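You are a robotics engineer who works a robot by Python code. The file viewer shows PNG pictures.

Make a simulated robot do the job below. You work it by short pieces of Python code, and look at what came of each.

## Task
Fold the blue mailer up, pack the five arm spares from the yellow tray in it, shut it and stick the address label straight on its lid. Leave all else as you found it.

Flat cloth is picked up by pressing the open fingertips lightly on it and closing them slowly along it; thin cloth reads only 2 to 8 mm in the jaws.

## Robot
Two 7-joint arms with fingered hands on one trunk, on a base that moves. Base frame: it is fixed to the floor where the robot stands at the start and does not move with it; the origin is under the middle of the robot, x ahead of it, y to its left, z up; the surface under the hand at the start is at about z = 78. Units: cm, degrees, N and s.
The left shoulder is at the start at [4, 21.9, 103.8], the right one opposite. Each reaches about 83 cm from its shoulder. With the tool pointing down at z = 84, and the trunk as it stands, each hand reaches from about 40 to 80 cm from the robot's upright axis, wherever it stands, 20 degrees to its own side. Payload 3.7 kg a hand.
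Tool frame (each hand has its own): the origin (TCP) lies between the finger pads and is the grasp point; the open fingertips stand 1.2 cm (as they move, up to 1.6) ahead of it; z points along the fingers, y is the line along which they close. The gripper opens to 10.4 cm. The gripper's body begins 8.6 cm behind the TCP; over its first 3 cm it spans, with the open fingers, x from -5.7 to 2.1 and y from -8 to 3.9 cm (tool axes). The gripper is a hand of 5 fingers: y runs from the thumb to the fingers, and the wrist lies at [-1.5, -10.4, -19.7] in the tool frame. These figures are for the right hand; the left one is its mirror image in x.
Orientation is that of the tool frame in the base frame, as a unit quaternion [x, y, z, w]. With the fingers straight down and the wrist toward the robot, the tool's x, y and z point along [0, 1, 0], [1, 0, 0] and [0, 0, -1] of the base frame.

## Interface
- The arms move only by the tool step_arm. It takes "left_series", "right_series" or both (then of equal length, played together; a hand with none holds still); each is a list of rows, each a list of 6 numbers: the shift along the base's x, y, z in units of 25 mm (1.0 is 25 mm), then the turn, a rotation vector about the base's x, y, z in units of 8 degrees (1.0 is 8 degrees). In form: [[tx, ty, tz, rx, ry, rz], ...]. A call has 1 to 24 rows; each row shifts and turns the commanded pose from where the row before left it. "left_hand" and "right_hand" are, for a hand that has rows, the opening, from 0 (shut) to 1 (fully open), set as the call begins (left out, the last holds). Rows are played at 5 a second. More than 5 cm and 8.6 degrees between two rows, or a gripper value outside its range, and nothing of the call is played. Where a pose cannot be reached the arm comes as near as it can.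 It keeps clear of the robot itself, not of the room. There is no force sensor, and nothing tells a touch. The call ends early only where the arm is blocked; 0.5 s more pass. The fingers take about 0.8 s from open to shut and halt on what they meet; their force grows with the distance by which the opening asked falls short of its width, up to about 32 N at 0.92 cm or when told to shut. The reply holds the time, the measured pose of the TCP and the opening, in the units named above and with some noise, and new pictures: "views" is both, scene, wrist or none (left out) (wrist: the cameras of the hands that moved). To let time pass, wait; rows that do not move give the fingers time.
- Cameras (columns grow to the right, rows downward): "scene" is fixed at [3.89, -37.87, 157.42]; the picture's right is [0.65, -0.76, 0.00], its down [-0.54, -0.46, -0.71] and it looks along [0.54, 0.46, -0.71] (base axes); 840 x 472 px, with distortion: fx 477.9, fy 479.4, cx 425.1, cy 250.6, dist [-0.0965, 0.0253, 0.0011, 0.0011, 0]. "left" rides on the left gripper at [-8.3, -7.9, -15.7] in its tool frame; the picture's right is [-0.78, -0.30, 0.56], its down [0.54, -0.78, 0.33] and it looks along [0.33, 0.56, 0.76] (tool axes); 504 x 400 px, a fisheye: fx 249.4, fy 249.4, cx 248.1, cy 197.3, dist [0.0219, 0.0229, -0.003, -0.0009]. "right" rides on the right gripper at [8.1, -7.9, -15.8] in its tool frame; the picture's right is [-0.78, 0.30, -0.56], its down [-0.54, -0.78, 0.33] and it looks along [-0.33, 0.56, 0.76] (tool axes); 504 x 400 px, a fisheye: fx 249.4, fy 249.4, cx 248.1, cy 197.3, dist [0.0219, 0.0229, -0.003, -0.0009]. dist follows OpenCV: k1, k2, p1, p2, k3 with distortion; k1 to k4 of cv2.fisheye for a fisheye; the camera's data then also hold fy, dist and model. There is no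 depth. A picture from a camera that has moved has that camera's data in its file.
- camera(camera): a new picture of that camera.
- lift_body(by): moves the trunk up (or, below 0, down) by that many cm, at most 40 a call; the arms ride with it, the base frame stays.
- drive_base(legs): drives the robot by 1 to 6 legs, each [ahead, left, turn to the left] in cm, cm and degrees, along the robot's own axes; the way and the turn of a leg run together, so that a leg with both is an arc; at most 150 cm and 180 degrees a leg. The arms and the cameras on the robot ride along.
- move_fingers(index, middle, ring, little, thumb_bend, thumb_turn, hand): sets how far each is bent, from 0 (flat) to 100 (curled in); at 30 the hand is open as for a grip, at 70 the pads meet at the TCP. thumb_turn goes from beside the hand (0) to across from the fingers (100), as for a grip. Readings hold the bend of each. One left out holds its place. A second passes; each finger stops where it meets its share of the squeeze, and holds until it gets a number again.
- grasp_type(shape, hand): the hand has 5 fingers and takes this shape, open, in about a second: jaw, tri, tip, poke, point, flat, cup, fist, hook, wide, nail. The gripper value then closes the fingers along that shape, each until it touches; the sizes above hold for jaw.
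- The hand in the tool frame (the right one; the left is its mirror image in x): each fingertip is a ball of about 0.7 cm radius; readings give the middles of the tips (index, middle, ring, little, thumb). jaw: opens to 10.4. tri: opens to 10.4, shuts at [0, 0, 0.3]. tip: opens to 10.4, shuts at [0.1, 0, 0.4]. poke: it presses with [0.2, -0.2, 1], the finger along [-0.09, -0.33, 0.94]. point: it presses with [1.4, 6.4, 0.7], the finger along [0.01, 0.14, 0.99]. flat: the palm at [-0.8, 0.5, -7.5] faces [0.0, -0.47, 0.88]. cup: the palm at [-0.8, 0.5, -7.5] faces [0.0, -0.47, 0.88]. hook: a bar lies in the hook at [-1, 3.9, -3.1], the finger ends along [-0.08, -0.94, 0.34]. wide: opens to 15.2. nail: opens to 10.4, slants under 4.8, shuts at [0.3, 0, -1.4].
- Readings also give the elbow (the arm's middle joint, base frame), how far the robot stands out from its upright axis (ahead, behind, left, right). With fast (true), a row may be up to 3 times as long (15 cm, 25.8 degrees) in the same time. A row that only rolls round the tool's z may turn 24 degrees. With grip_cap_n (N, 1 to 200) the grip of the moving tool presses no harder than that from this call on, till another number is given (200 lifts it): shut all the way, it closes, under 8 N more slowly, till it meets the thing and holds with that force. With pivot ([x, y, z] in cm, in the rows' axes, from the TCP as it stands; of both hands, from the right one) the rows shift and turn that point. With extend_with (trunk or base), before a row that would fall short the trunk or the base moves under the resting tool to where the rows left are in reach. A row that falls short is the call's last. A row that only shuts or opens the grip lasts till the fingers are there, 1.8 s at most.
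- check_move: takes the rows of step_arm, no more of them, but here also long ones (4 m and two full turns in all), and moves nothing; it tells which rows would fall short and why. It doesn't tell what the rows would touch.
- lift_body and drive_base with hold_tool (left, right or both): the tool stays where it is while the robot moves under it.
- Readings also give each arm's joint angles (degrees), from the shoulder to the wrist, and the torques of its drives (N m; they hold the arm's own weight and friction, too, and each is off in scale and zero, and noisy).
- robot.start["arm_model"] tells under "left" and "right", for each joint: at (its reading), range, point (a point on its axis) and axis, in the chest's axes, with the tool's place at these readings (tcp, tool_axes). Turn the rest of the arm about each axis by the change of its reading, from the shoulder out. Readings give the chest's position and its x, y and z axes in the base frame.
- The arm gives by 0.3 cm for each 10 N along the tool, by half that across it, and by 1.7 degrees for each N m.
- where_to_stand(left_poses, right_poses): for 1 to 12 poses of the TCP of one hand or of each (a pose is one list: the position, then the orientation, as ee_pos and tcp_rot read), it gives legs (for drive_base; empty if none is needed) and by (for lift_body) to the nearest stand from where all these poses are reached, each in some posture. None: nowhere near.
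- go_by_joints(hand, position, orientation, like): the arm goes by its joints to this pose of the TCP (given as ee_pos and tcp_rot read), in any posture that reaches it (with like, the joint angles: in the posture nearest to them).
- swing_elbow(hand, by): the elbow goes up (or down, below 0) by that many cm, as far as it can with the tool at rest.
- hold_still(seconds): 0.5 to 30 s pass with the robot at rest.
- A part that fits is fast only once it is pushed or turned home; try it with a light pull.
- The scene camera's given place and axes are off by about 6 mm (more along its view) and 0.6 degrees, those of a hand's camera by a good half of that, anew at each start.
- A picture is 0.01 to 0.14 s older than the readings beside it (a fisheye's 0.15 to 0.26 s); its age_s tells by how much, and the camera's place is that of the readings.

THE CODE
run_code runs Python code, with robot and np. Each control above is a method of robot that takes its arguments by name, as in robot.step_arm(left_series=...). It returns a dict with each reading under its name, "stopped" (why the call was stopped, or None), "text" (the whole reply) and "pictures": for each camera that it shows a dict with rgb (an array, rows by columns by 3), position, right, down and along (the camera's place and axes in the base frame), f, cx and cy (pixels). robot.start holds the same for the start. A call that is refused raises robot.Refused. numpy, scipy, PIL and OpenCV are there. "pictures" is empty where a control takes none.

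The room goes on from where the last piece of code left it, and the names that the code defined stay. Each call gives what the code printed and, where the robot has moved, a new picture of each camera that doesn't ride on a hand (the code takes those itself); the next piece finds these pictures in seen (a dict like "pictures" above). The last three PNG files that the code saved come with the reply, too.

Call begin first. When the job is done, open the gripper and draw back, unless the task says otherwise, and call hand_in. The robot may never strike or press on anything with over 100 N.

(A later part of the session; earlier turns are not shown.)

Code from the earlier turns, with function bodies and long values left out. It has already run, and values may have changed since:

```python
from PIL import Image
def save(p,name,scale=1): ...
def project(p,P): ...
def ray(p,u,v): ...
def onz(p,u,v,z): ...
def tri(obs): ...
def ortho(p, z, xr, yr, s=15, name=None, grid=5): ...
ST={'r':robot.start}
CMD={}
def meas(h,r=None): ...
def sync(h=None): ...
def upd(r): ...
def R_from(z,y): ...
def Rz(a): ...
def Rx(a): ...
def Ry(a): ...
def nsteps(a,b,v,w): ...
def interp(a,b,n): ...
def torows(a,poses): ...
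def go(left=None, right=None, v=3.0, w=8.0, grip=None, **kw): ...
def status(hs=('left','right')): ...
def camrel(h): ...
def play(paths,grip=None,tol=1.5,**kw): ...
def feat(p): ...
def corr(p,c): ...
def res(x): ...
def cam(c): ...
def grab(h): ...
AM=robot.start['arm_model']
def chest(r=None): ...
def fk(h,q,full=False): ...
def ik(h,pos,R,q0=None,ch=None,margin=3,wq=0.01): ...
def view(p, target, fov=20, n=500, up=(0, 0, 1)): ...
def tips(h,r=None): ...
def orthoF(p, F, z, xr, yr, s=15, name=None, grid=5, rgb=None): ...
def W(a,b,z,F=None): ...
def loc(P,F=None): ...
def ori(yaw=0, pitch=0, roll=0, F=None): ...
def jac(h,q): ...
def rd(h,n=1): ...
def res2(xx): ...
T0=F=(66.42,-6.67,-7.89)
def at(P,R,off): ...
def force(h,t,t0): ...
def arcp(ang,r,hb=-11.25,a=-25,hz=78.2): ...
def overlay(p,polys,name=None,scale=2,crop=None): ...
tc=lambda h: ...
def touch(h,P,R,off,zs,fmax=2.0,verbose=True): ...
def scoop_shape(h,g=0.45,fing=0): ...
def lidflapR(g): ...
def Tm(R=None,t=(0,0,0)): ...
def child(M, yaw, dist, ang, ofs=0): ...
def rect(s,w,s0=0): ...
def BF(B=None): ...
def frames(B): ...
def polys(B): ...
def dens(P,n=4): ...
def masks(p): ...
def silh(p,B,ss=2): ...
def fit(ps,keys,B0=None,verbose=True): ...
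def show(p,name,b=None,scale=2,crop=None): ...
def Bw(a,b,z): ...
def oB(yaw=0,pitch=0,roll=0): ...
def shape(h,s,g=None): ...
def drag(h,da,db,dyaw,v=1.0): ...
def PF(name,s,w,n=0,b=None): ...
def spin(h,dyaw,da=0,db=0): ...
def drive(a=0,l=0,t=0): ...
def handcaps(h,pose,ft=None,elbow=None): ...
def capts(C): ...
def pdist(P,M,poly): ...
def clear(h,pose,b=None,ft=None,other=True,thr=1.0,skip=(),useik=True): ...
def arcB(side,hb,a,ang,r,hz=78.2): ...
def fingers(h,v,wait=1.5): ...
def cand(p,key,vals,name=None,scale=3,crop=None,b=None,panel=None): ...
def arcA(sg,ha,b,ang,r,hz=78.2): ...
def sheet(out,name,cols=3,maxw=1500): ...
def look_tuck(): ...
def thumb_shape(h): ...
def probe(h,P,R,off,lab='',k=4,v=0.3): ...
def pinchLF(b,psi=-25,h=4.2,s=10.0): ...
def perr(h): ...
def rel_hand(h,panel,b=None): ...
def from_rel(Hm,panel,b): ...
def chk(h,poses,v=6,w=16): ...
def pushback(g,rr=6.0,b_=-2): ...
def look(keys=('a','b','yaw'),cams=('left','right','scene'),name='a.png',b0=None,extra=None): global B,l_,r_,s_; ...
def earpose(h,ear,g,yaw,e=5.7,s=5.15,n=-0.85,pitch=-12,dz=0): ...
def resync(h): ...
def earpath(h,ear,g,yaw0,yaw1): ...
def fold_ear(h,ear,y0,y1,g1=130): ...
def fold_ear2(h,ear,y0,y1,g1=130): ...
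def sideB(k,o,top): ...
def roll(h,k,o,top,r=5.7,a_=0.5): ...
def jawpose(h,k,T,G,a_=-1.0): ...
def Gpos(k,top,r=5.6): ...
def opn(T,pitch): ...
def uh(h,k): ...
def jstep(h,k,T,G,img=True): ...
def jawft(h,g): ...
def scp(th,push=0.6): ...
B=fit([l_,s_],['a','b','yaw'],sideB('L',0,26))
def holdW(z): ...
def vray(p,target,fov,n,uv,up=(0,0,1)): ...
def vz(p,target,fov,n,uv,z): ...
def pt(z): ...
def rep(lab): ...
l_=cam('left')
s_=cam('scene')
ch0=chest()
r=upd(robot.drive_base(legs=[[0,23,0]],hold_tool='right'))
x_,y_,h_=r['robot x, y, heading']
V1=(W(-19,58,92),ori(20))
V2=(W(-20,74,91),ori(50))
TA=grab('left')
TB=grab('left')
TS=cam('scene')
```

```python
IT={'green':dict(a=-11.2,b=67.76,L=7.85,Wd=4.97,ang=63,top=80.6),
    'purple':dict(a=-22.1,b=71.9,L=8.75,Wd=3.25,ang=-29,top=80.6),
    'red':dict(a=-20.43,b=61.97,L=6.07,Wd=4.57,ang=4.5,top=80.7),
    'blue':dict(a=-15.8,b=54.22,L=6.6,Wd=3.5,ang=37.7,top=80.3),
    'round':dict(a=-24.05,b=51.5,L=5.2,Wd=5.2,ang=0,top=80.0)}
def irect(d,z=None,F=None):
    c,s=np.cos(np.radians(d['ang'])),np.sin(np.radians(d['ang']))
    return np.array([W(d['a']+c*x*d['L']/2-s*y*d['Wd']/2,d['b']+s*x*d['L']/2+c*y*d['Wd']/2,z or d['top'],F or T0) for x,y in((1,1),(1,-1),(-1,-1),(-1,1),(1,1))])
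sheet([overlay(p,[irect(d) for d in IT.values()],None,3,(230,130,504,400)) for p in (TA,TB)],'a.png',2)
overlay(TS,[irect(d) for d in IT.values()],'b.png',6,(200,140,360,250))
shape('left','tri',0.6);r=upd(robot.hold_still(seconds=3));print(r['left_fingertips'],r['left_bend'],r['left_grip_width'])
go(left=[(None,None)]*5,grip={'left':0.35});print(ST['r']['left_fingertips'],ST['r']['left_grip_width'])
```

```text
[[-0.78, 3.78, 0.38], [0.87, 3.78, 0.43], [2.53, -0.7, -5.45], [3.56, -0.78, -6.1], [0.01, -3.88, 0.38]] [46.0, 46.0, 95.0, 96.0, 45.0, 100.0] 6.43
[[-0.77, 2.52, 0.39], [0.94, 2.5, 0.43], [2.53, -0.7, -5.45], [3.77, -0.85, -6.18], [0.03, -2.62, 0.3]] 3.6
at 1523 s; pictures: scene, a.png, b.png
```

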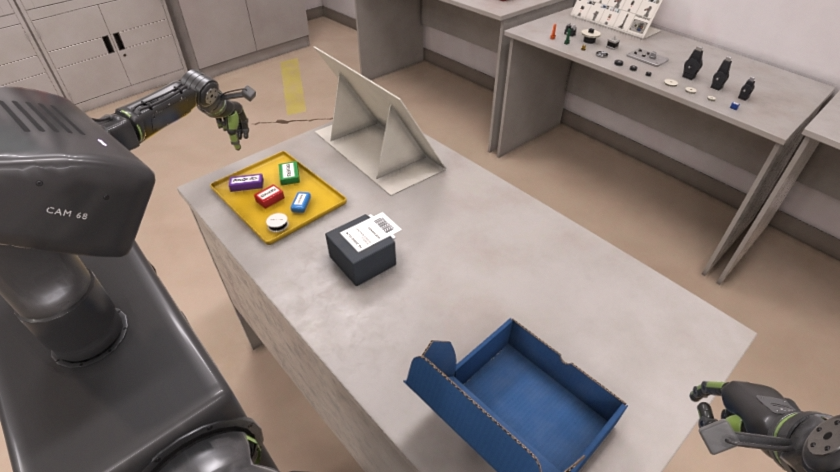

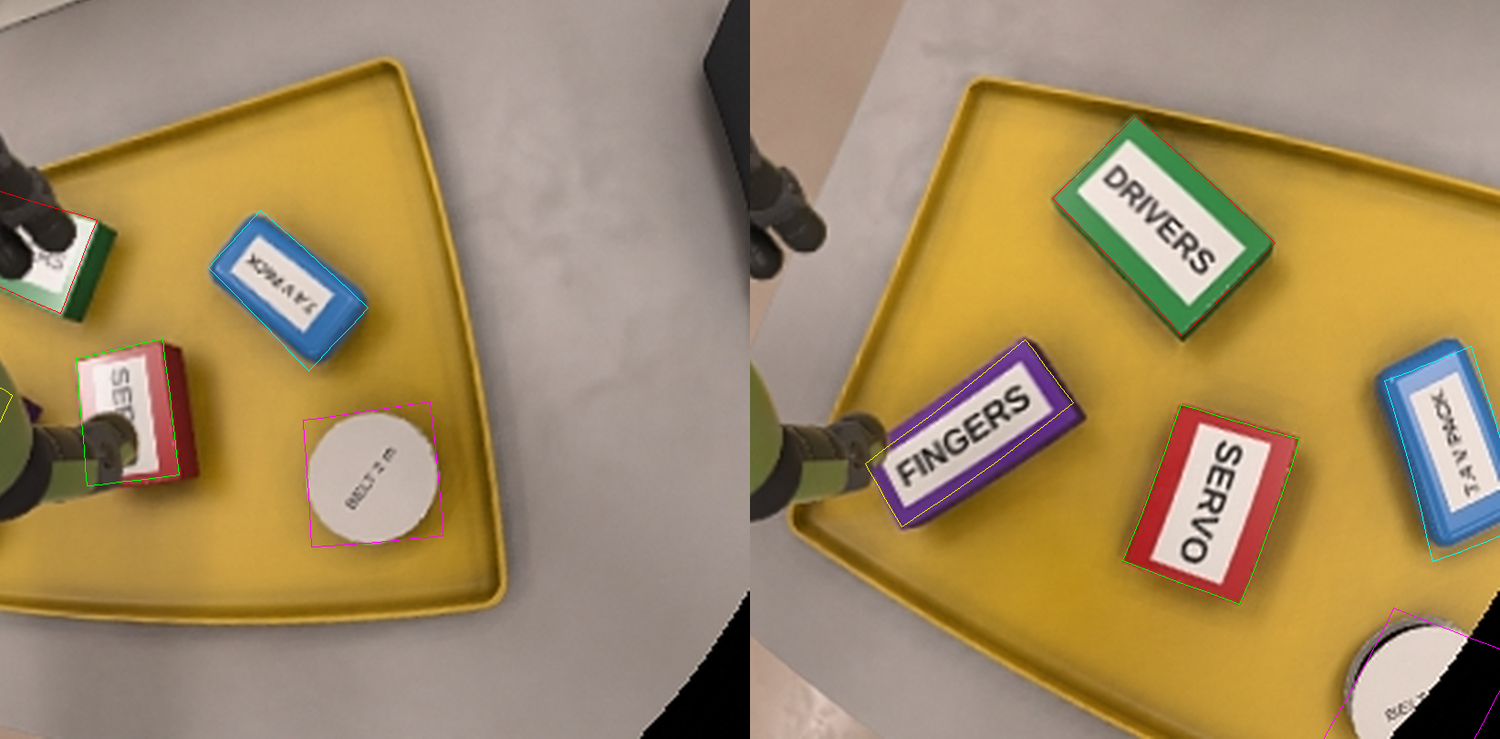

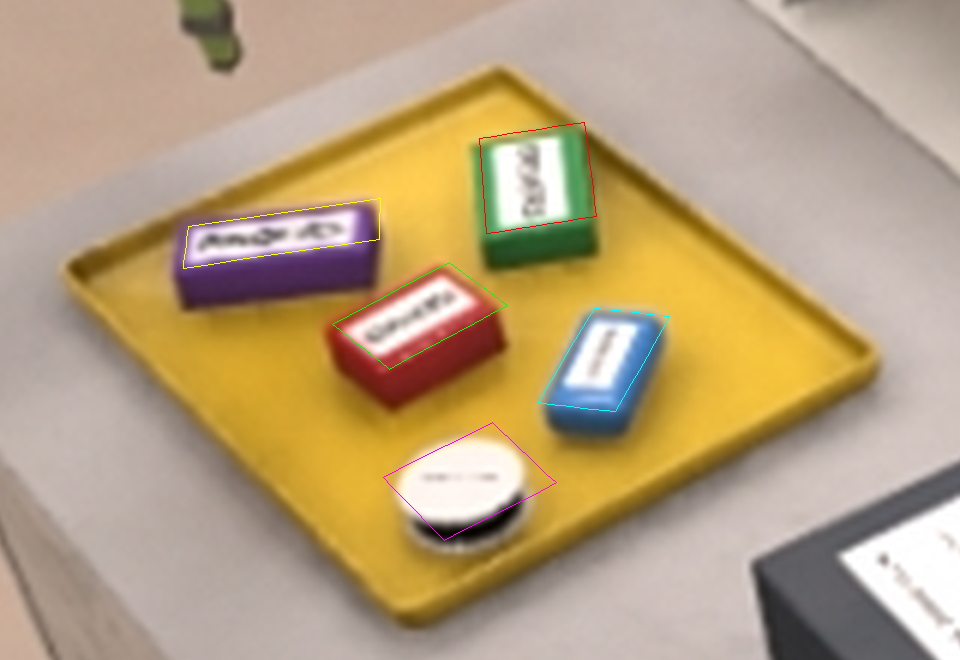

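```python
IT['purple'].update(ang=-31.5,a=-22.1,b=71.85,Wd=3.35)
def trift(w):
    y=0.72+w/2
    return np.array([[-0.78,y,0.38],[0.9,y,0.42],[2.53,-0.7,-5.45],[3.65,-0.8,-6.1],[0,-y-0.05,0.33]])
import time
FR=frames(B)
def minclear(pose,w,el):
    P,r,n=capts(handcaps('left',pose,trift(w),el));best=(9,)
    for k,(M,poly) in FR.items():
        if k in('base','efL','efR','ebL','ebR','oL','oR'): continue
        d=pdist(P,M,poly)-r;i=d.argmin()
        if d[i]<best[0]: best=(round(float(d[i]),1),k,n[i])
    return best
t0=time.time()
for yaw in (-90,-70,-50):
    q,e1,e2,J=ik('left',Bw(0,0,80),oB(yaw),q0=[57,39,-65,83,95,-65,-55]);print('yaw',yaw,q.round(),round(e1,1),loc(J[3],BF()).round(1))
    for a_ in (4,2,0,-2,-4):
        row=[]
        for b_ in (7,5,3,1,-1,-3,-5,-7):
            ps=(Bw(a_,b_,79.9),oB(yaw));q,e1,e2,J=ik('left',*ps,q0=q)
            c=minclear(ps,5.8,J[3]);row.append('%4.1f %-5s%-5s%s'%(c[0],c[1],c[2],'!' if e1>0.2 else ' '))
        print(a_,'|'.join(row))
print(time.time()-t0)
```

```text
yaw -90 [ 67. -17. -73.  38.  83. -57. -44.] 0.0 [-16.9  33.2 102.6]
4 -1.2 iL   th    |-0.8 frontt3    |-0.8 frontt3    |-0.8 frontt3   !|-0.8 frontt3   !|-0.8 frontt3   !|-0.8 frontt3   !|-1.0 iR   f0   !
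2 -1.2 iL   th    | 0.5 frontf3    | 0.5 frontf3    | 0.5 frontf3    | 0.5 frontf3   !| 0.5 frontf3   !| 0.3 iR   f1   !|-1.0 iR   f0   !
0 -1.2 iL   th    |-0.7 lfL  cam   |-0.8 lfL  cam   | 0.5 lfL  cam   | 2.3 lfL  cam   | 2.3 iR   f1   !| 0.3 iR   f1   !|-1.0 iR   f0   !
-2 -1.2 iL   th    |-1.4 lfL  cam   |-2.0 lfL  cam   |-0.0 lfL  cam   | 1.9 lfL  cam   | 2.3 iR   f1    | 0.3 iR   f1   !|-1.0 iR   f0   !
-4 -1.2 iL   th    |-1.1 lfL  cam   |-2.2 lfL  cam   |-0.3 lfL  cam   | 1.7 lfL  cam   | 1.6 lfL  fore  | 0.3 iR   f1   !|-1.0 iR   f0   !
yaw -70 [ 65. -12. -77.  54.  64. -52.  -7.] 0.0 [-16.4  35.9 101.2]
4 -0.8 iL   th    |-0.8 frontf2    |-0.8 frontf2    |-0.8 frontf2    |-0.8 frontf2    |-0.8 frontf2   !|-0.8 frontf2   !|-1.0 iR   f0   !
2 -1.3 lfL  cam   |-0.1 frontf3    |-0.1 frontf3    |-0.1 frontf3    |-0.1 frontf3    |-0.1 frontf3   !|-0.1 frontf3   !|-1.0 iR   f0   !
0 -2.3 lfL  cam   |-0.5 lfL  cam   | 1.4 lfL  cam   | 1.9 frontf3    | 1.9 frontf3    | 1.7 lfL  fore  | 0.7 iR   f0   !|-1.0 iR   f0   !
-2 -2.4 lfL  cam   |-0.8 lfL  cam   | 1.0 lfL  wj    | 1.0 lfL  wj    | 1.2 lfL  fore  | 0.7 lfL  fore  | 0.1 lfL  fore  |-1.0 iR   f0   !
-4 -2.2 lfL  cam   |-1.0 lfL  cam   |-0.4 lfL  wj    |-0.4 lfL  wj    |-0.0 lfL  fore  |-0.4 lfL  fore  |-0.8 lfL  fore  |-1.3 lfL  fore !
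yaw -50 [ 62. -12. -78.  61.  43. -57.  25.] 0.0 [-17.  36. 100.]
4 -0.9 frontf1    |-0.9 frontf1    |-0.9 frontf1    |-0.9 frontf1    |-0.9 frontf1    |-0.9 frontf1   !|-0.9 frontf1   !|-0.9 frontf1   !
2 -0.1 frontf3    |-0.1 frontf3    |-0.1 frontf3    |-0.1 frontf3    |-0.1 frontf3    |-0.1 frontf3    |-0.1 frontf3   !|-0.8 iR   f0   !
0  0.0 iL   th    | 0.1 lfL  wj    |-0.1 lfL  wj    | 0.4 lfL  fore  | 0.0 lfL  fore  |-0.4 lfL  fore  |-0.9 lfL  fore !|-1.3 lfL  fore !
-2 -0.5 lfL  wrist |-1.2 lfL  wj    |-1.5 lfL  wj    |-0.9 lfL  fore  |-1.2 lfL  fore  |-1.5 lfL  fore  |-2.0 lfL  fore  |-2.3 lfL  fore !
-4 -2.3 lfL  wrist |-2.5 lfL  wj    |-2.9 lfL  wj    |-2.2 lfL  fore  |-2.4 lfL  fore  |-2.6 lfL  fore  |-2.8 lfL  fore  |-2.9 lfL  fore !
2.9575788974761963
at 1523 s; pictures: none, as the robot has not moved
```

```python
PLAN={'purple':dict(yaw=58.5,roll=0,off=0,z=79.9,dest=(1.2,5.3)),
      'round':dict(yaw=30,roll=-5,off=0,z=79.65,dest=(-4.5,-4.3)),
      'green':dict(yaw=-27,roll=0,off=0.8,z=80.0,dest=(2.4,-4.3)),
      'red':dict(yaw=94.5,roll=-17,off=0,z=79.95,dest=(-4.1,2.2)),
      'blue':dict(yaw=-52.3,roll=0,off=0.8,z=79.7,dest=(2.7,2.0))}
def pickpose(k,dz=0):
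    d=IT[k];p=PLAN[k];lv=np.array([-np.sin(np.radians(p['yaw'])),np.cos(np.radians(p['yaw']))])
    c=np.array([d['a'],d['b']])-lv*p['off']
    return at(W(*c,p['z']-0.38+dz),ori(p['yaw'],0,p['roll']),np.array([0,0,0.38]))
def placepose(k,dz=0):
    p=PLAN[k]
    return at(Bw(p['dest'][0]-p['off'],p['dest'][1],p['z']-0.38+dz),oB(-90,0,p['roll']),np.array([0,0,0.38]))
ch0=chest()
def chs(db): return (ch0[0]+(W(0,db,0)-W(0,0,0)),ch0[1])
for k in PLAN:
    o=[]
    for db in (0,10):
        q,e1,e2,J=ik('left',*pickpose(k),ch=chs(db));o.append((db,q.round().astype(int).tolist(),round(e1,1),round(e2,1)))
    print(k,'pick',o)
    for db in (0,-10):
        q,e1,e2,J=ik('left',*placepose(k),q0=[57,39,-65,83,95,-65,-55],ch=chs(db))
        print('    place',db,q.round(),round(e1,1),[minclear(placepose(k,dz),IT[k]['Wd']+0.9,J[3]+[0,0,dz*0.5]) for dz in (0,4,8)])
print(AM['left']['range'])
```

```text
purple pick [(0, [59, 79, -81, 62, 61, -44, 60], np.float64(0.0), np.float64(0.0)), (10, [59, 82, -82, 87, 47, -56, 83], np.float64(0.0), np.float64(0.0))]
    place 0 [ 66.  -7. -73.  50.  83. -59. -42.] 0.0 [(0.1, 'lfL', 'cam'), (1.7, 'sL', 'th'), (3.1, 'sL', 'tt')]
    place -10 [ 63.  11. -72.  68.  85. -62. -42.] 0.0 [(0.1, 'lfL', 'cam'), (1.7, 'sL', 'th'), (3.1, 'sL', 'tt')]
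round pick [(0, [57, 91, -86, 105, 44, -38, 74], np.float64(0.0), np.float64(0.0)), (10, [57, 84, -86, 119, 32, -55, 90], np.float64(0.0), np.float64(0.0))]
    place 0 [ 71. -20. -90.  40.  99. -50. -37.] 0.5 [(0.9, 'iR', 'f1'), (1.6, 'sR', 'f1'), (2.7, 'back', 't0')]
    place -10 [ 63.  -2. -75.  64.  82. -60. -31.] 0.0 [(0.7, 'lfL', 'fore'), (1.6, 'sR', 'f1'), (2.7, 'back', 't0')]
green pick [(0, [71, 48, -58, 5, 112, -66, -90], np.float64(6.1), np.float64(9.2)), (10, [62, 59, -67, 35, 117, -58, -66], np.float64(0.0), np.float64(0.0))]
    place 0 [ 72. -20. -90.  34. 101. -46. -44.] 1.8 [(0.9, 'front', 'f3'), (1.8, 'sR', 't1'), (3.3, 'sR', 't1')]
    place -10 [ 66.  -7. -73.  48.  84. -59. -44.] 0.0 [(0.9, 'front', 'f3'), (1.8, 'sR', 't1'), (3.3, 'sR', 't1')]
red pick [(0, [58, 78, -81, 86, 41, -68, 126], np.float64(0.0), np.float64(0.0)), (10, [59, 74, -82, 101, 37, -83, 139], np.float64(0.0), np.float64(0.0))]
    place 0 [ 66. -16. -71.  35.  94. -68. -44.] 0.0 [(1.4, 'lfL', 'cam'), (2.6, 'back', 't0'), (3.4, 'lid', 't0')]
    place -10 [ 63.   4. -72.  60.  95. -70. -38.] 0.0 [(1.4, 'lfL', 'cam'), (2.6, 'back', 't0'), (3.4, 'lid', 't0')]
blue pick [(0, [61, 63, -71, 42, 125, -70, -87], np.float64(0.0), np.float64(0.0)), (10, [60, 69, -75, 71, 120, -54, -67], np.float64(0.0), np.float64(0.0))]
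    place 0 [ 67. -16. -72.  35.  85. -58. -49.] 0.0 [(0.6, 'front', 'f3'), (2.2, 'front', 'f3'), (4.7, 'front', 't1')]
    place -10 [ 64.   4. -72.  60.  85. -61. -43.] 0.0 [(0.6, 'front', 'f3'), (2.2, 'front', 'f3'), (4.7, 'front', 't1')]
[[-66.0, 170.0], [-23.0, 147.0], [-147.0, 147.0], [2.0, 144.0], [-164.0, 164.0], [-115.0, 115.0], [-172.0, 172.0]]
at 1523 s; pictures: none, as the robot has not moved
```

```python
PLAN['purple'].update(roll=-6,dest=(0.3,5.3));PLAN['blue'].update(off=1.0,dest=(2.6,2.0))
def slide(to):
    x_,y_,h_=ST['r']['robot x, y, heading'];l=loc([x_,y_,0])
    if abs(to-l[1])<1.5: return
    r=upd(robot.drive_base(legs=[[float(-65.3-l[0]),float(to-l[1]),float(T0[2]-h_)]],hold_tool='right'));sync()
    x_,y_,h_=r['robot x, y, heading'];print('robot',loc([x_,y_,0])[:2].round(1),round(h_-T0[2],1),r['stopped'])
def hover(k,m=1.6):
    g=(IT[k]['Wd']+m)/10.4
    go(left=[pickpose(k,9),pickpose(k,3.2)],v=3,grip={'left':g})
    p=grab('left');T=tips('left')[[0,1,4]]
    return overlay(p,[irect(IT[k])]+[[t-[0,0,3.2]] for t in T],None,3,(200,130,450,400))
def pick(k,cap=10):
    go(left=[pickpose(k,0)]*2,v=0.8);print('down',perr('left'))
    go(left=[(None,None)]*7,grip={'left':0},grip_cap_n=cap);print('grip',ST['r']['left_grip_width'],perr('left'))
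    go(left=[pickpose(k,1.5),pickpose(k,9)],v=1.2)
    p=grab('left');print('lifted',ST['r']['left_grip_width'])
    return overlay(p,[irect(IT[k])+[0,0,9]],None,3,(200,130,450,400))
hover('purple').save('a.png')
```

```text
at 1525 s; pictures: scene, a.png
```

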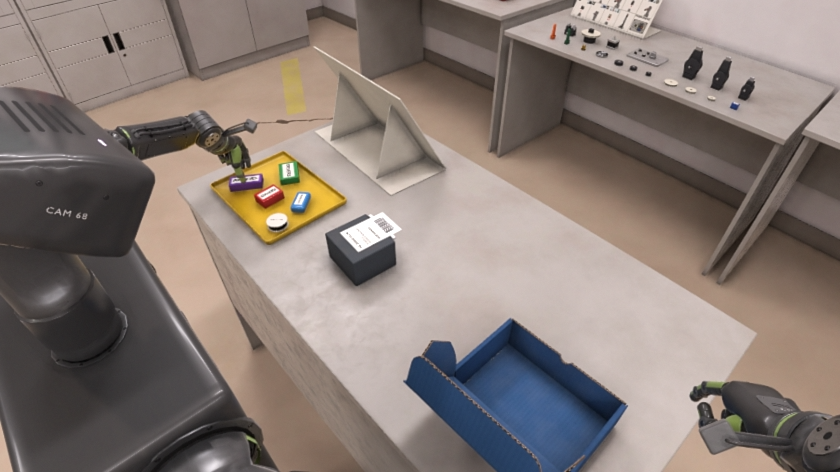

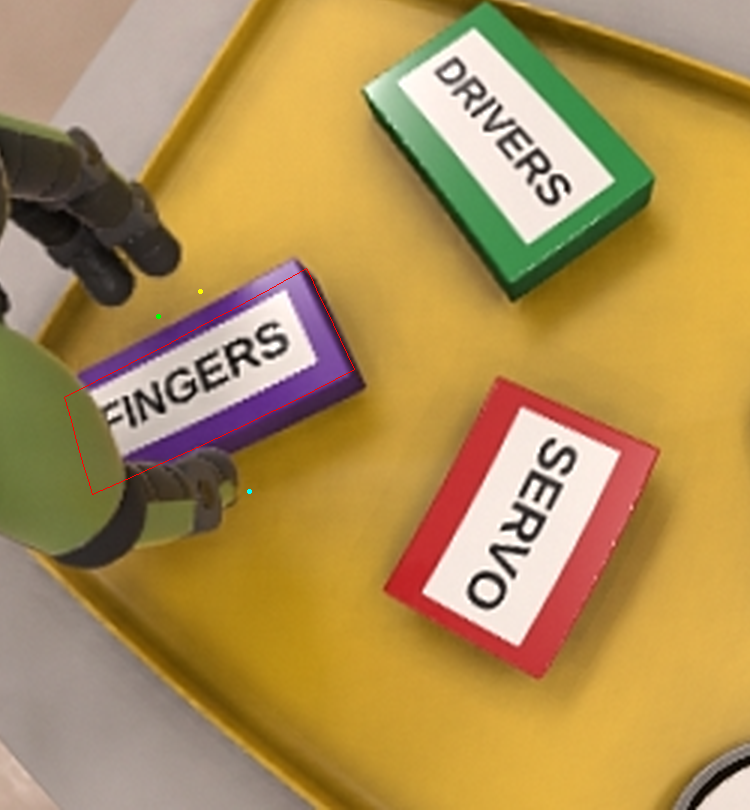

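```python
IT['purple']['b']+=0.1;PLAN['purple']['z']=80.1
pick('purple').save('a.png')
```

```text
down [ 0.02  0.07 -0.01]
grip 3.59 [ 0.03  0.08 -0.01]
lifted 3.55
at 1533 s; pictures: scene, a.png
```

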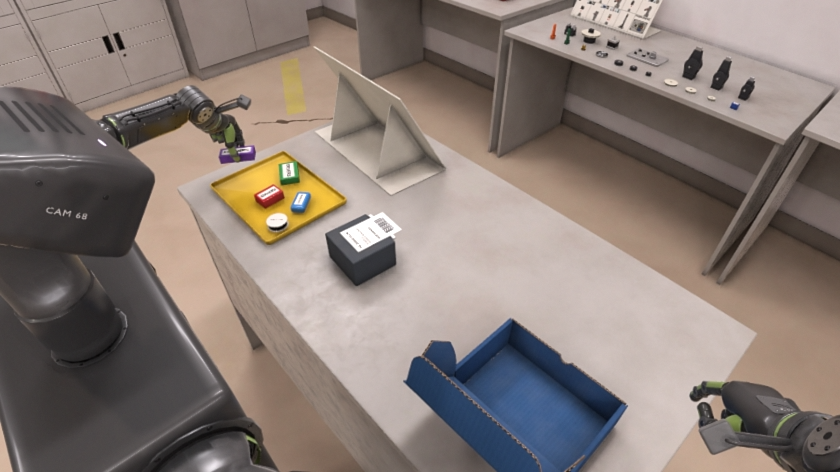

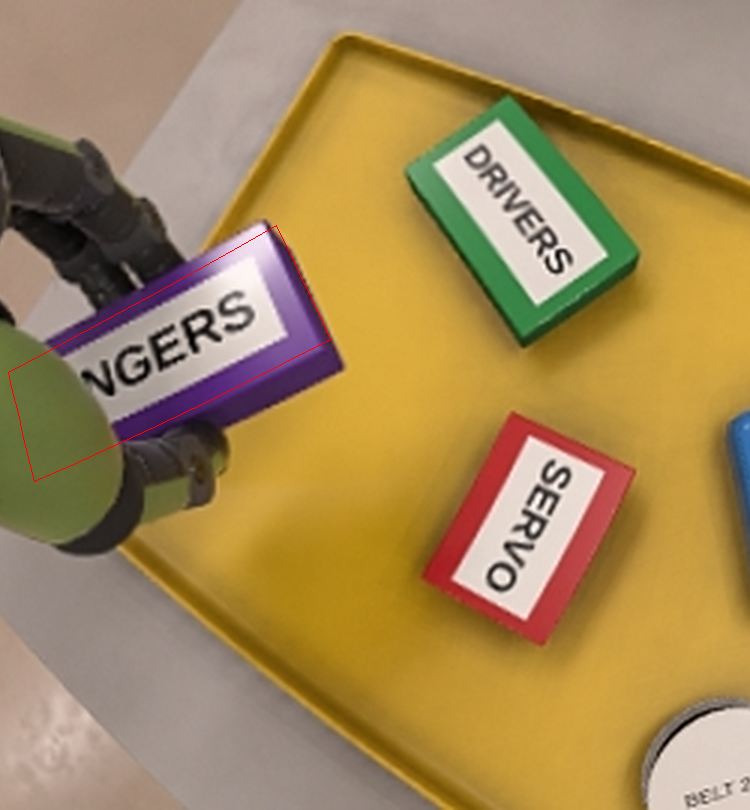

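```python
def tobox(k):
    go(left=[(W(-20,55,96),ori(20)),(W(-17,35,97),ori(-25)),(W(-14,20,97),ori(-60))],v=4,w=8)
    slide(-9)
    a=(Bw(2,14,93),oB(-90));b=placepose(k,11)
    c=[clear('left',q,thr=0.8) for q in interp(CMD['left'],a,3)+interp(a,b,4)];print(c)
    assert not any(c)
    go(left=[a,b],v=3)
def place(k,cap=None):
    go(left=[placepose(k,3),placepose(k,0.6)],v=1.5)
    go(left=[placepose(k,-0.05)]*2,v=0.4);print('set',perr('left'),ST['r']['left_grip_width'])
    w=ST['r']['left_grip_width']
    go(left=[(None,None)]*4,grip={'left':(w+1.0)/10.4});print(ST['r']['left_grip_width'])
    go(left=placepose(k,4),v=1.2)
tobox('purple')
look(cams=('left','scene'))
```

```text
robot [-65.6  -8.8] 0.2 None
[[], [], [], [], [], [], []]
fit {'a': -16.14, 'b': -21.38, 'yaw': 1.56} 3348 3243
at 1544 s; pictures: scene, a.png
```

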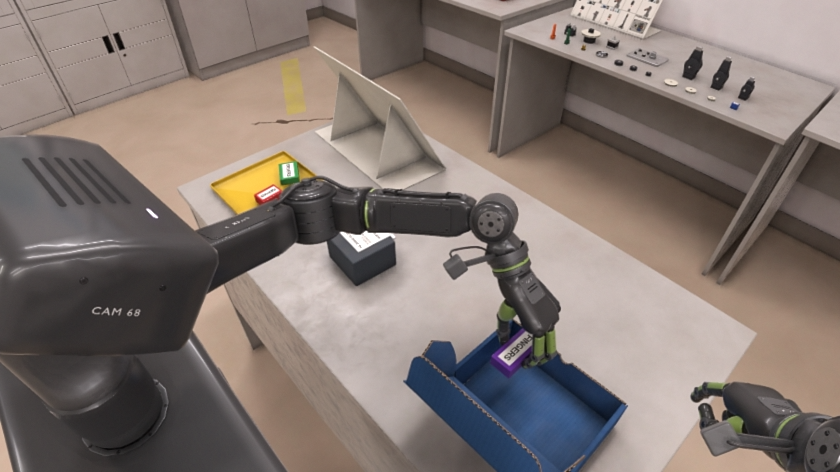

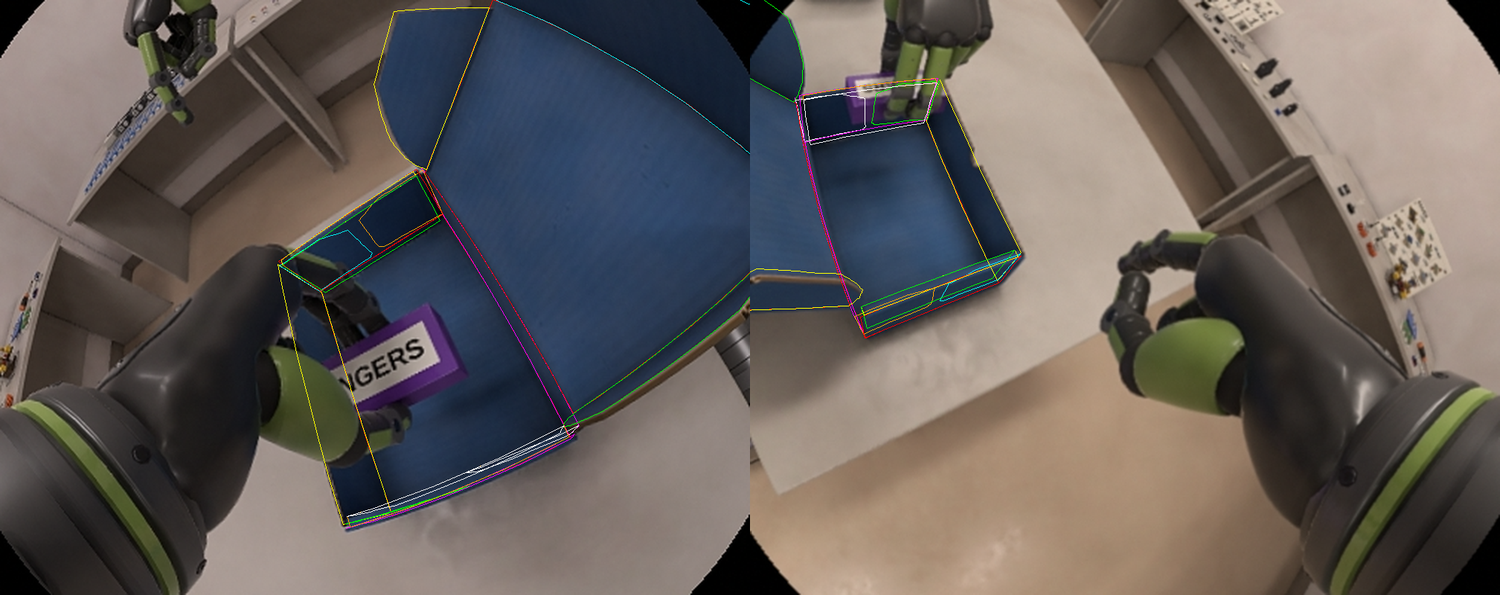

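```python
place('purple')
R6=oB(-90,0,-6)
go(left=[(Bw(0.3,5.3,85),R6)]*3,grip={'left':0.0})
go(left=[(Bw(0.3,0.2,85),R6),(Bw(0.3,0.2,80.0),R6)],v=1.5)
go(left=(Bw(0.3,3.6,80.0),R6),v=0.5);print(perr('left'))
go(left=[(Bw(0.3,1.5,80.5),R6),(Bw(1,2,90),R6)],v=2)
look(cams=('left','scene'),name=None)
sheet([orthoF(p,BF(),81,(-10,10),(-14,14),26) for p in (l_,s_)],'a.png',2)
```

```text
set [-0.03  0.04 -0.03] 3.41
4.41
[-0.07  0.1   0.02]
fit {'a': -16.32, 'b': -21.13, 'yaw': 1.41} 3911 3596
at 1559 s; pictures: scene, a.png
```

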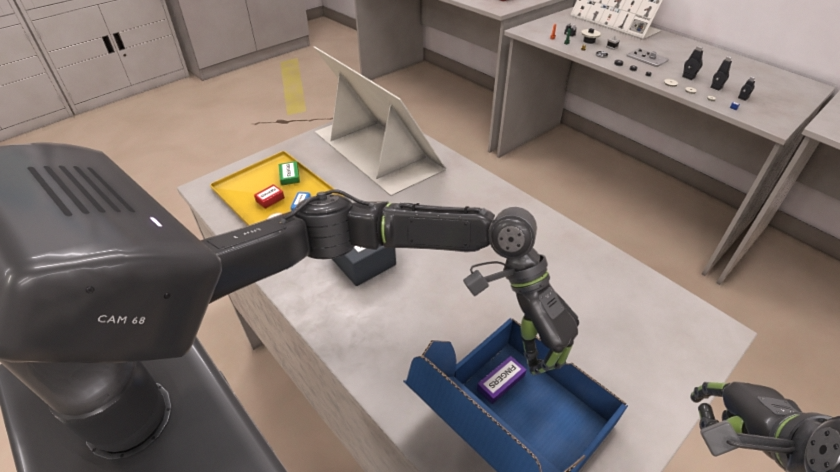

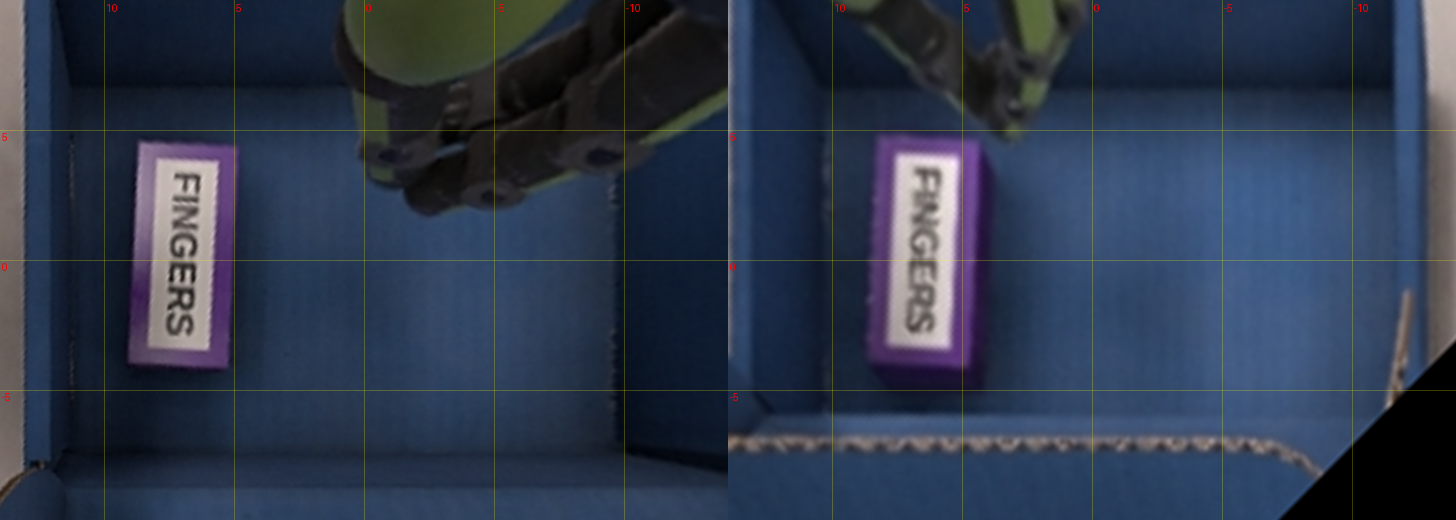

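```python
go(left=[(Bw(0.2,1.5,85),R6),(Bw(0.2,1.5,80.0),R6)],v=2)
go(left=(Bw(0.2,4.3,80.0),R6),v=0.5)
go(left=[(Bw(0.2,2,80.5),R6),(Bw(1,2,90),R6)],v=2)
l_=grab('left');orthoF(l_,BF(),81.1,(-10,10),(-14,14),26,'b.png')
def totray(rb):
    go(left=[(Bw(2,14,93),oB(-90)),(W(-14,10,97),ori(-60))],v=4)
    slide(rb)
    go(left=[(W(-17,35,97),ori(-25)),(W(-20,50,94),ori(10))],v=4)
totray(3)
hover('round').save('a.png')
```

```text
robot [-65.1   2.5] -0.1 None
at 1575 s; pictures: scene, b.png, a.png
```

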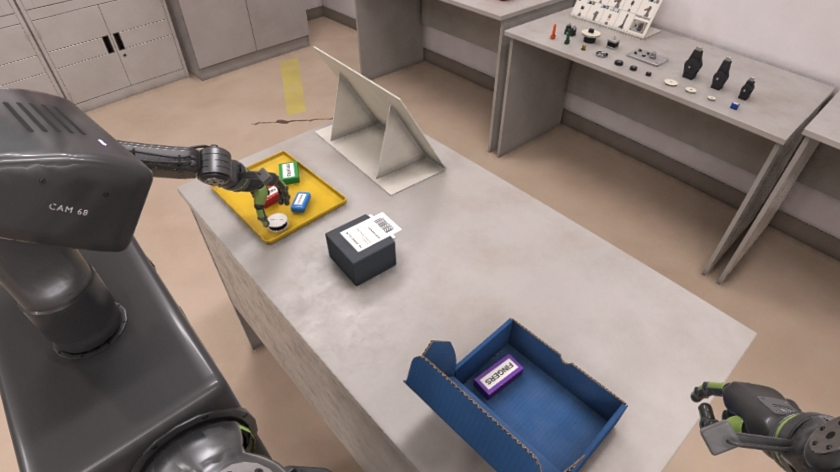

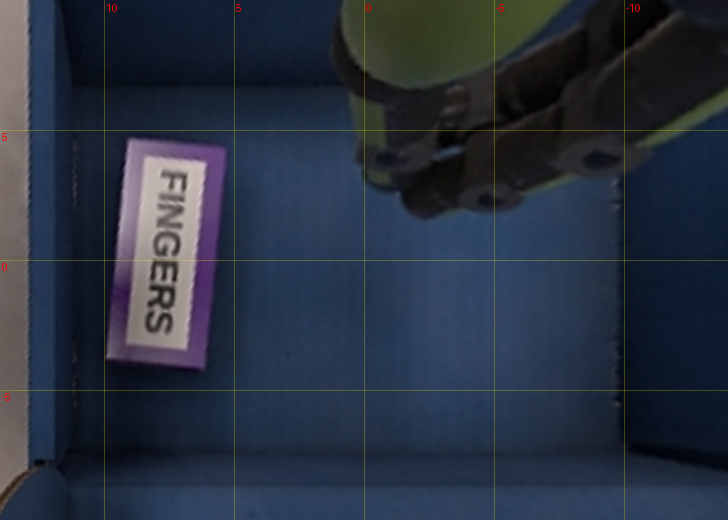

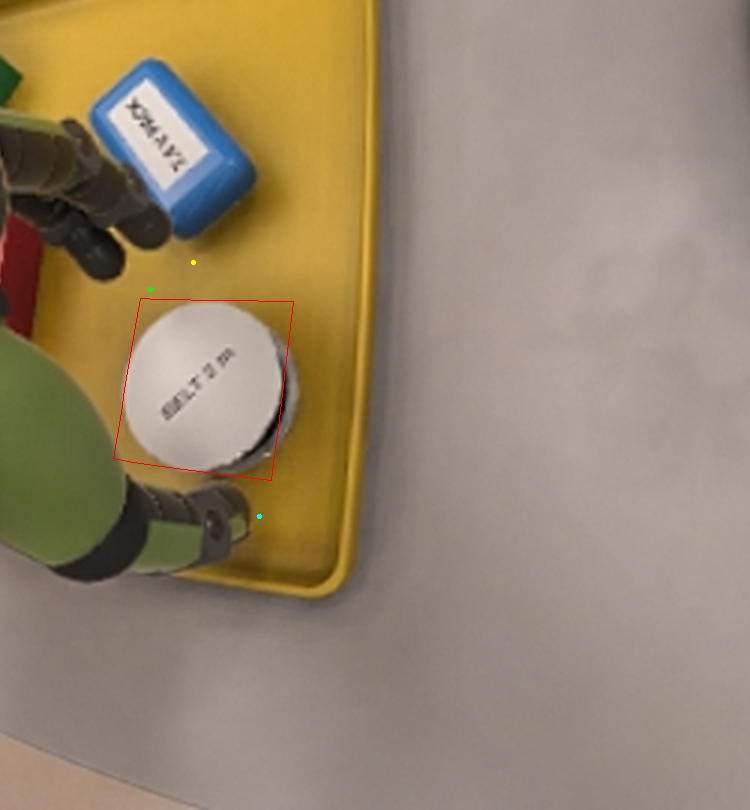

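```python
PLAN['round']['yaw']=47
go(left=[pickpose('round',3.2)]*2,grip={'left':(5.2+1.1)/10.4})
im=pick('round')
im.save('a.png')
```

```text
down [-0.07  0.06  0.11]
grip 3.85 [0.05 0.09 0.11]
lifted 3.97
at 1584 s; pictures: scene, a.png
```

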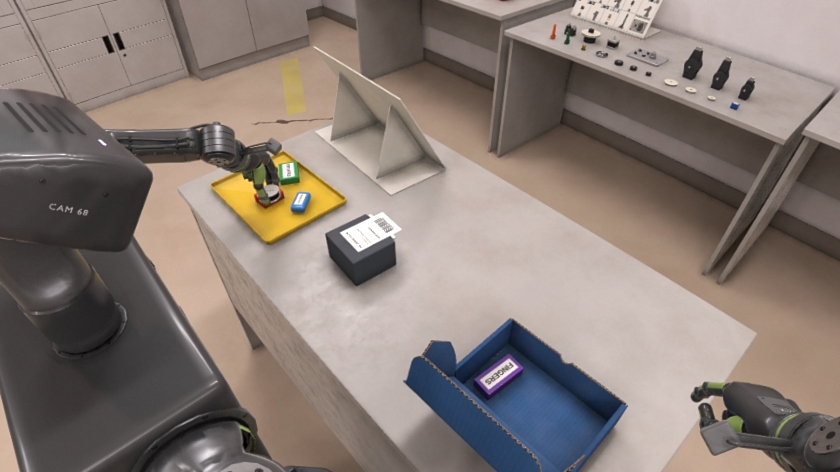

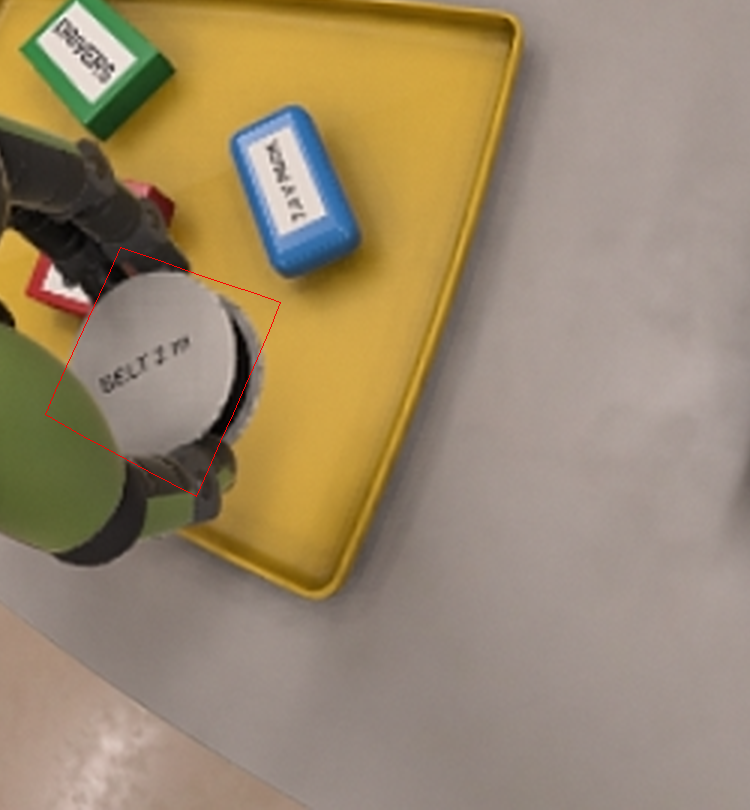

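```python
def place(k,wopen=None,dz=-0.05):
    go(left=[placepose(k,3),placepose(k,0.7)],v=1.5)
    go(left=[placepose(k,dz)]*2,v=0.4);print('set',perr('left'),ST['r']['left_grip_width'])
    w=wopen or ST['r']['left_grip_width']+1.1
    go(left=[(None,None)]*5,grip={'left':w/10.4});print(ST['r']['left_grip_width'])
    go(left=[placepose(k,3),placepose(k,11)],v=1.5)
    p=grab('left');return p
tobox('round')
print(ST['r']['left_grip_width'],[clear('left',placepose('round',dz),ft=trift(6.3),thr=0.5,skip=('base',)) for dz in (0,4,8)])
p=place('round',6.3,0.15)
s_=cam('scene')
sheet([orthoF(q,BF(),80,(-10,10),(-14,14),26) for q in (p,s_)],'a.png',2)
```

```text
robot [-64.7  -8.6] -0.0 None
[[], [], [], [], [], [], []]
3.91 [[], [], []]
set [0.05 0.26 0.12] 3.9
6.28
at 1604 s; pictures: scene, a.png
```

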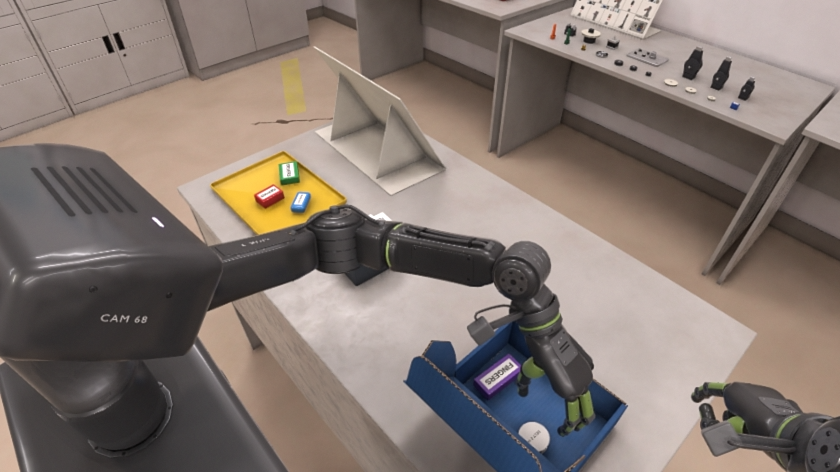

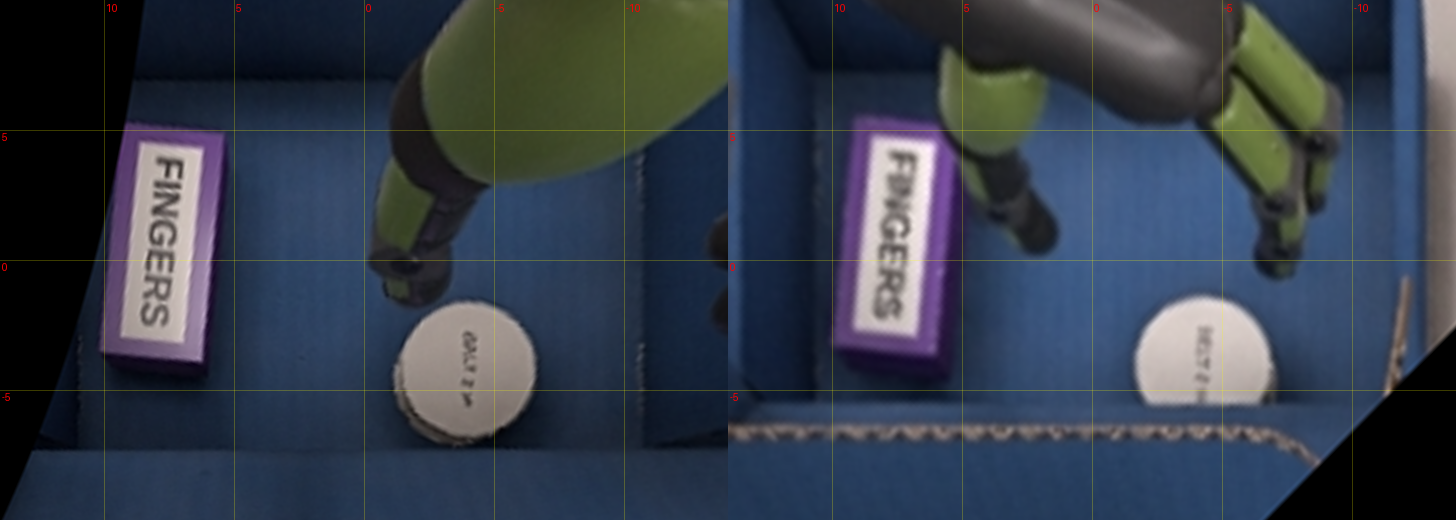

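```python
R17=oB(-90,0,-15)
P=lambda b,z:(Bw(-4.2,b,z),R17)
print([clear('left',P(b,z),ft=trift(0),thr=0.5,skip=('base',)) for b,z in((1.8,86),(1.8,80),(-2.3,80))])
go(left=[P(1.8,87)]*2,grip={'left':0},v=2)
go(left=P(1.8,79.9),v=1.5)
go(left=P(-2.3,79.9),v=0.5);print(perr('left'))
go(left=[P(-0.5,80.5),(Bw(0,1,90),R6)],v=2)
l_=grab('left');orthoF(l_,BF(),80.3,(-10,10),(-14,14),26,'b.png')
totray(12)
print(clear('left',pickpose('green')),loc(np.array(ST['r']['right_elbow'])))
hover('green',1.2).save('a.png')
```

```text
[[], [], []]
[-0.07  0.23  0.05]
robot [-66.1  11.8] -0.0 None
[] [-44.89 -37.18 110.04]
at 1625 s; pictures: scene, b.png, a.png
```

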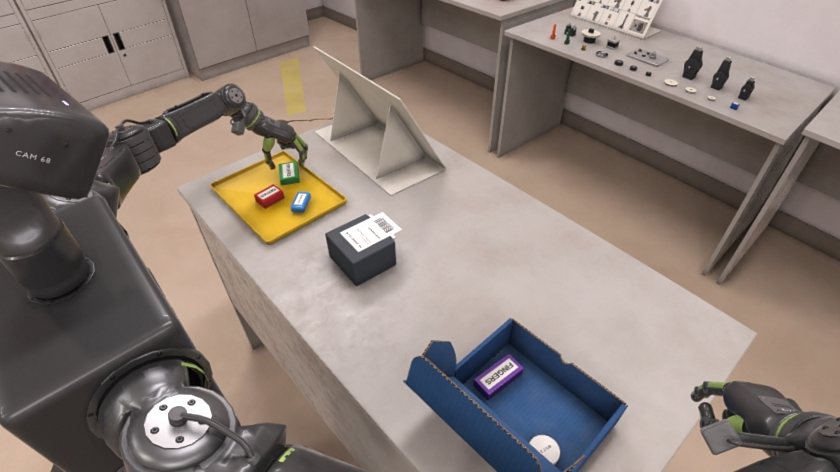

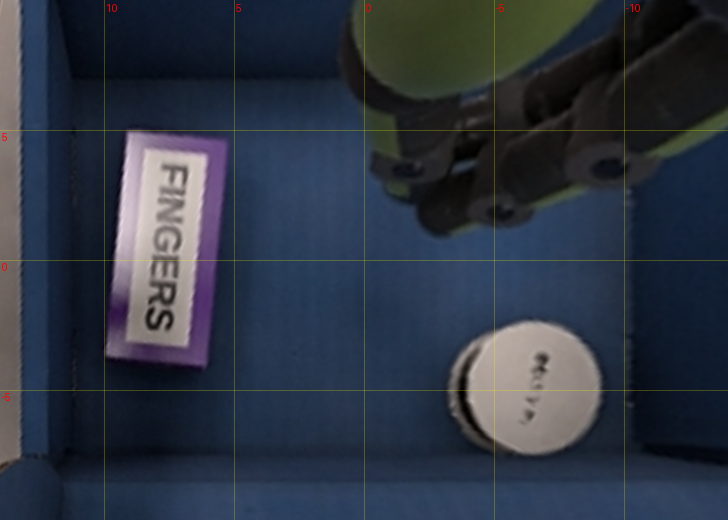

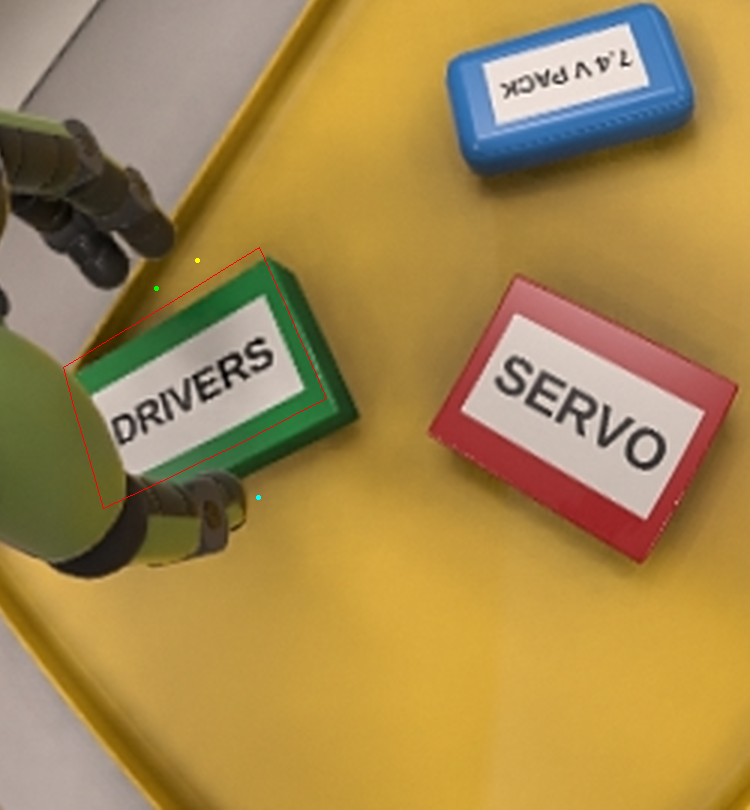

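```python
IT['green']['a']-=0.2*np.cos(np.radians(-27));IT['green']['b']-=0.2*np.sin(np.radians(-27));PLAN['green']['z']=79.85
go(left=pickpose('green',3.2))
im=pick('green');im.save('a.png')
```

```text
down [ 0.06  0.16 -0.03]
grip 4.64 [ 0.06  0.15 -0.01]
lifted 4.58
at 1634 s; pictures: scene, a.png
```

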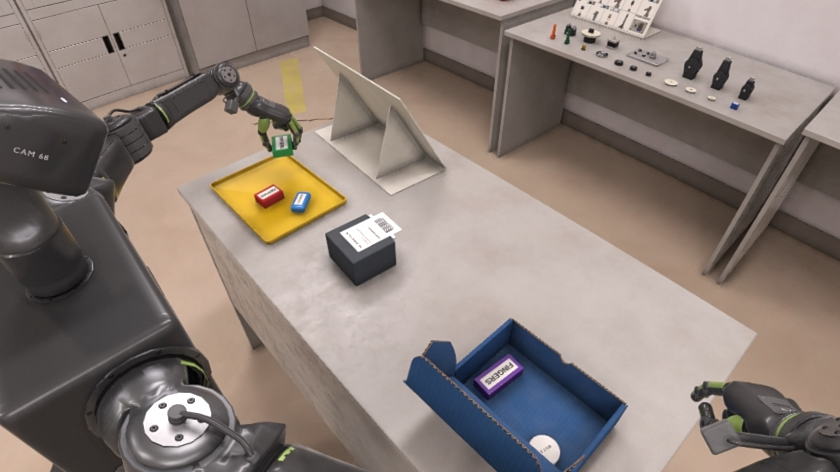

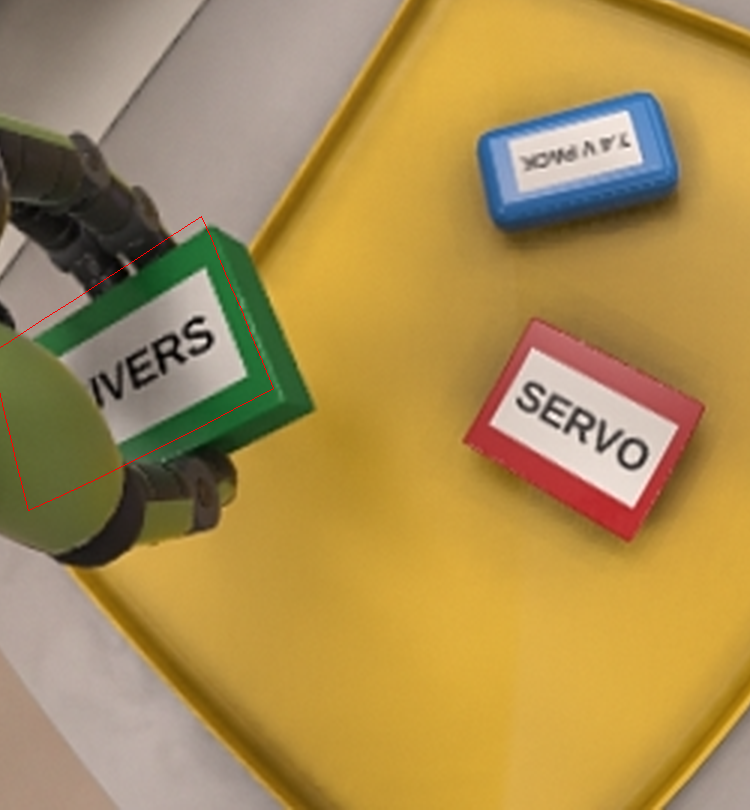

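```python
PLAN['green']['dest']=(2.1,-4.3)
tobox('green')
go(left=[placepose('green',3),placepose('green',0.7)],v=1.5)
go(left=[placepose('green',-0.05)]*2,v=0.4);print('set',perr('left'),ST['r']['left_grip_width'])
go(left=[(None,None)]*5,grip={'left':5.8/10.4})
go(left=placepose('green',4.5),v=1.5)
R0=oB(-90)
P=lambda b,z:(Bw(1.6,b,z),R0)
go(left=[P(-2,84.5)]*3,grip={'left':0},v=2)
go(left=[P(1.3,84.5),P(1.3,79.9)],v=1.5)
go(left=P(-2.1,79.9),v=0.5);print(perr('left'))
go(left=[P(-0.5,80.5),(Bw(1,1,90),R6)],v=2)
l_=grab('left');s_=cam('scene');sheet([orthoF(q,BF(),80.3,(-10,10),(-14,14),26) for q in (l_,s_)],'b.png',2)
```

```text
robot [-64.9  -9.2] -0.1 None
[[], [], [], [], [], [], []]
set [ 0.05 -0.15 -0.03] 4.61
[ 0.11 -0.02  0.09]
at 1662 s; pictures: scene, b.png
```

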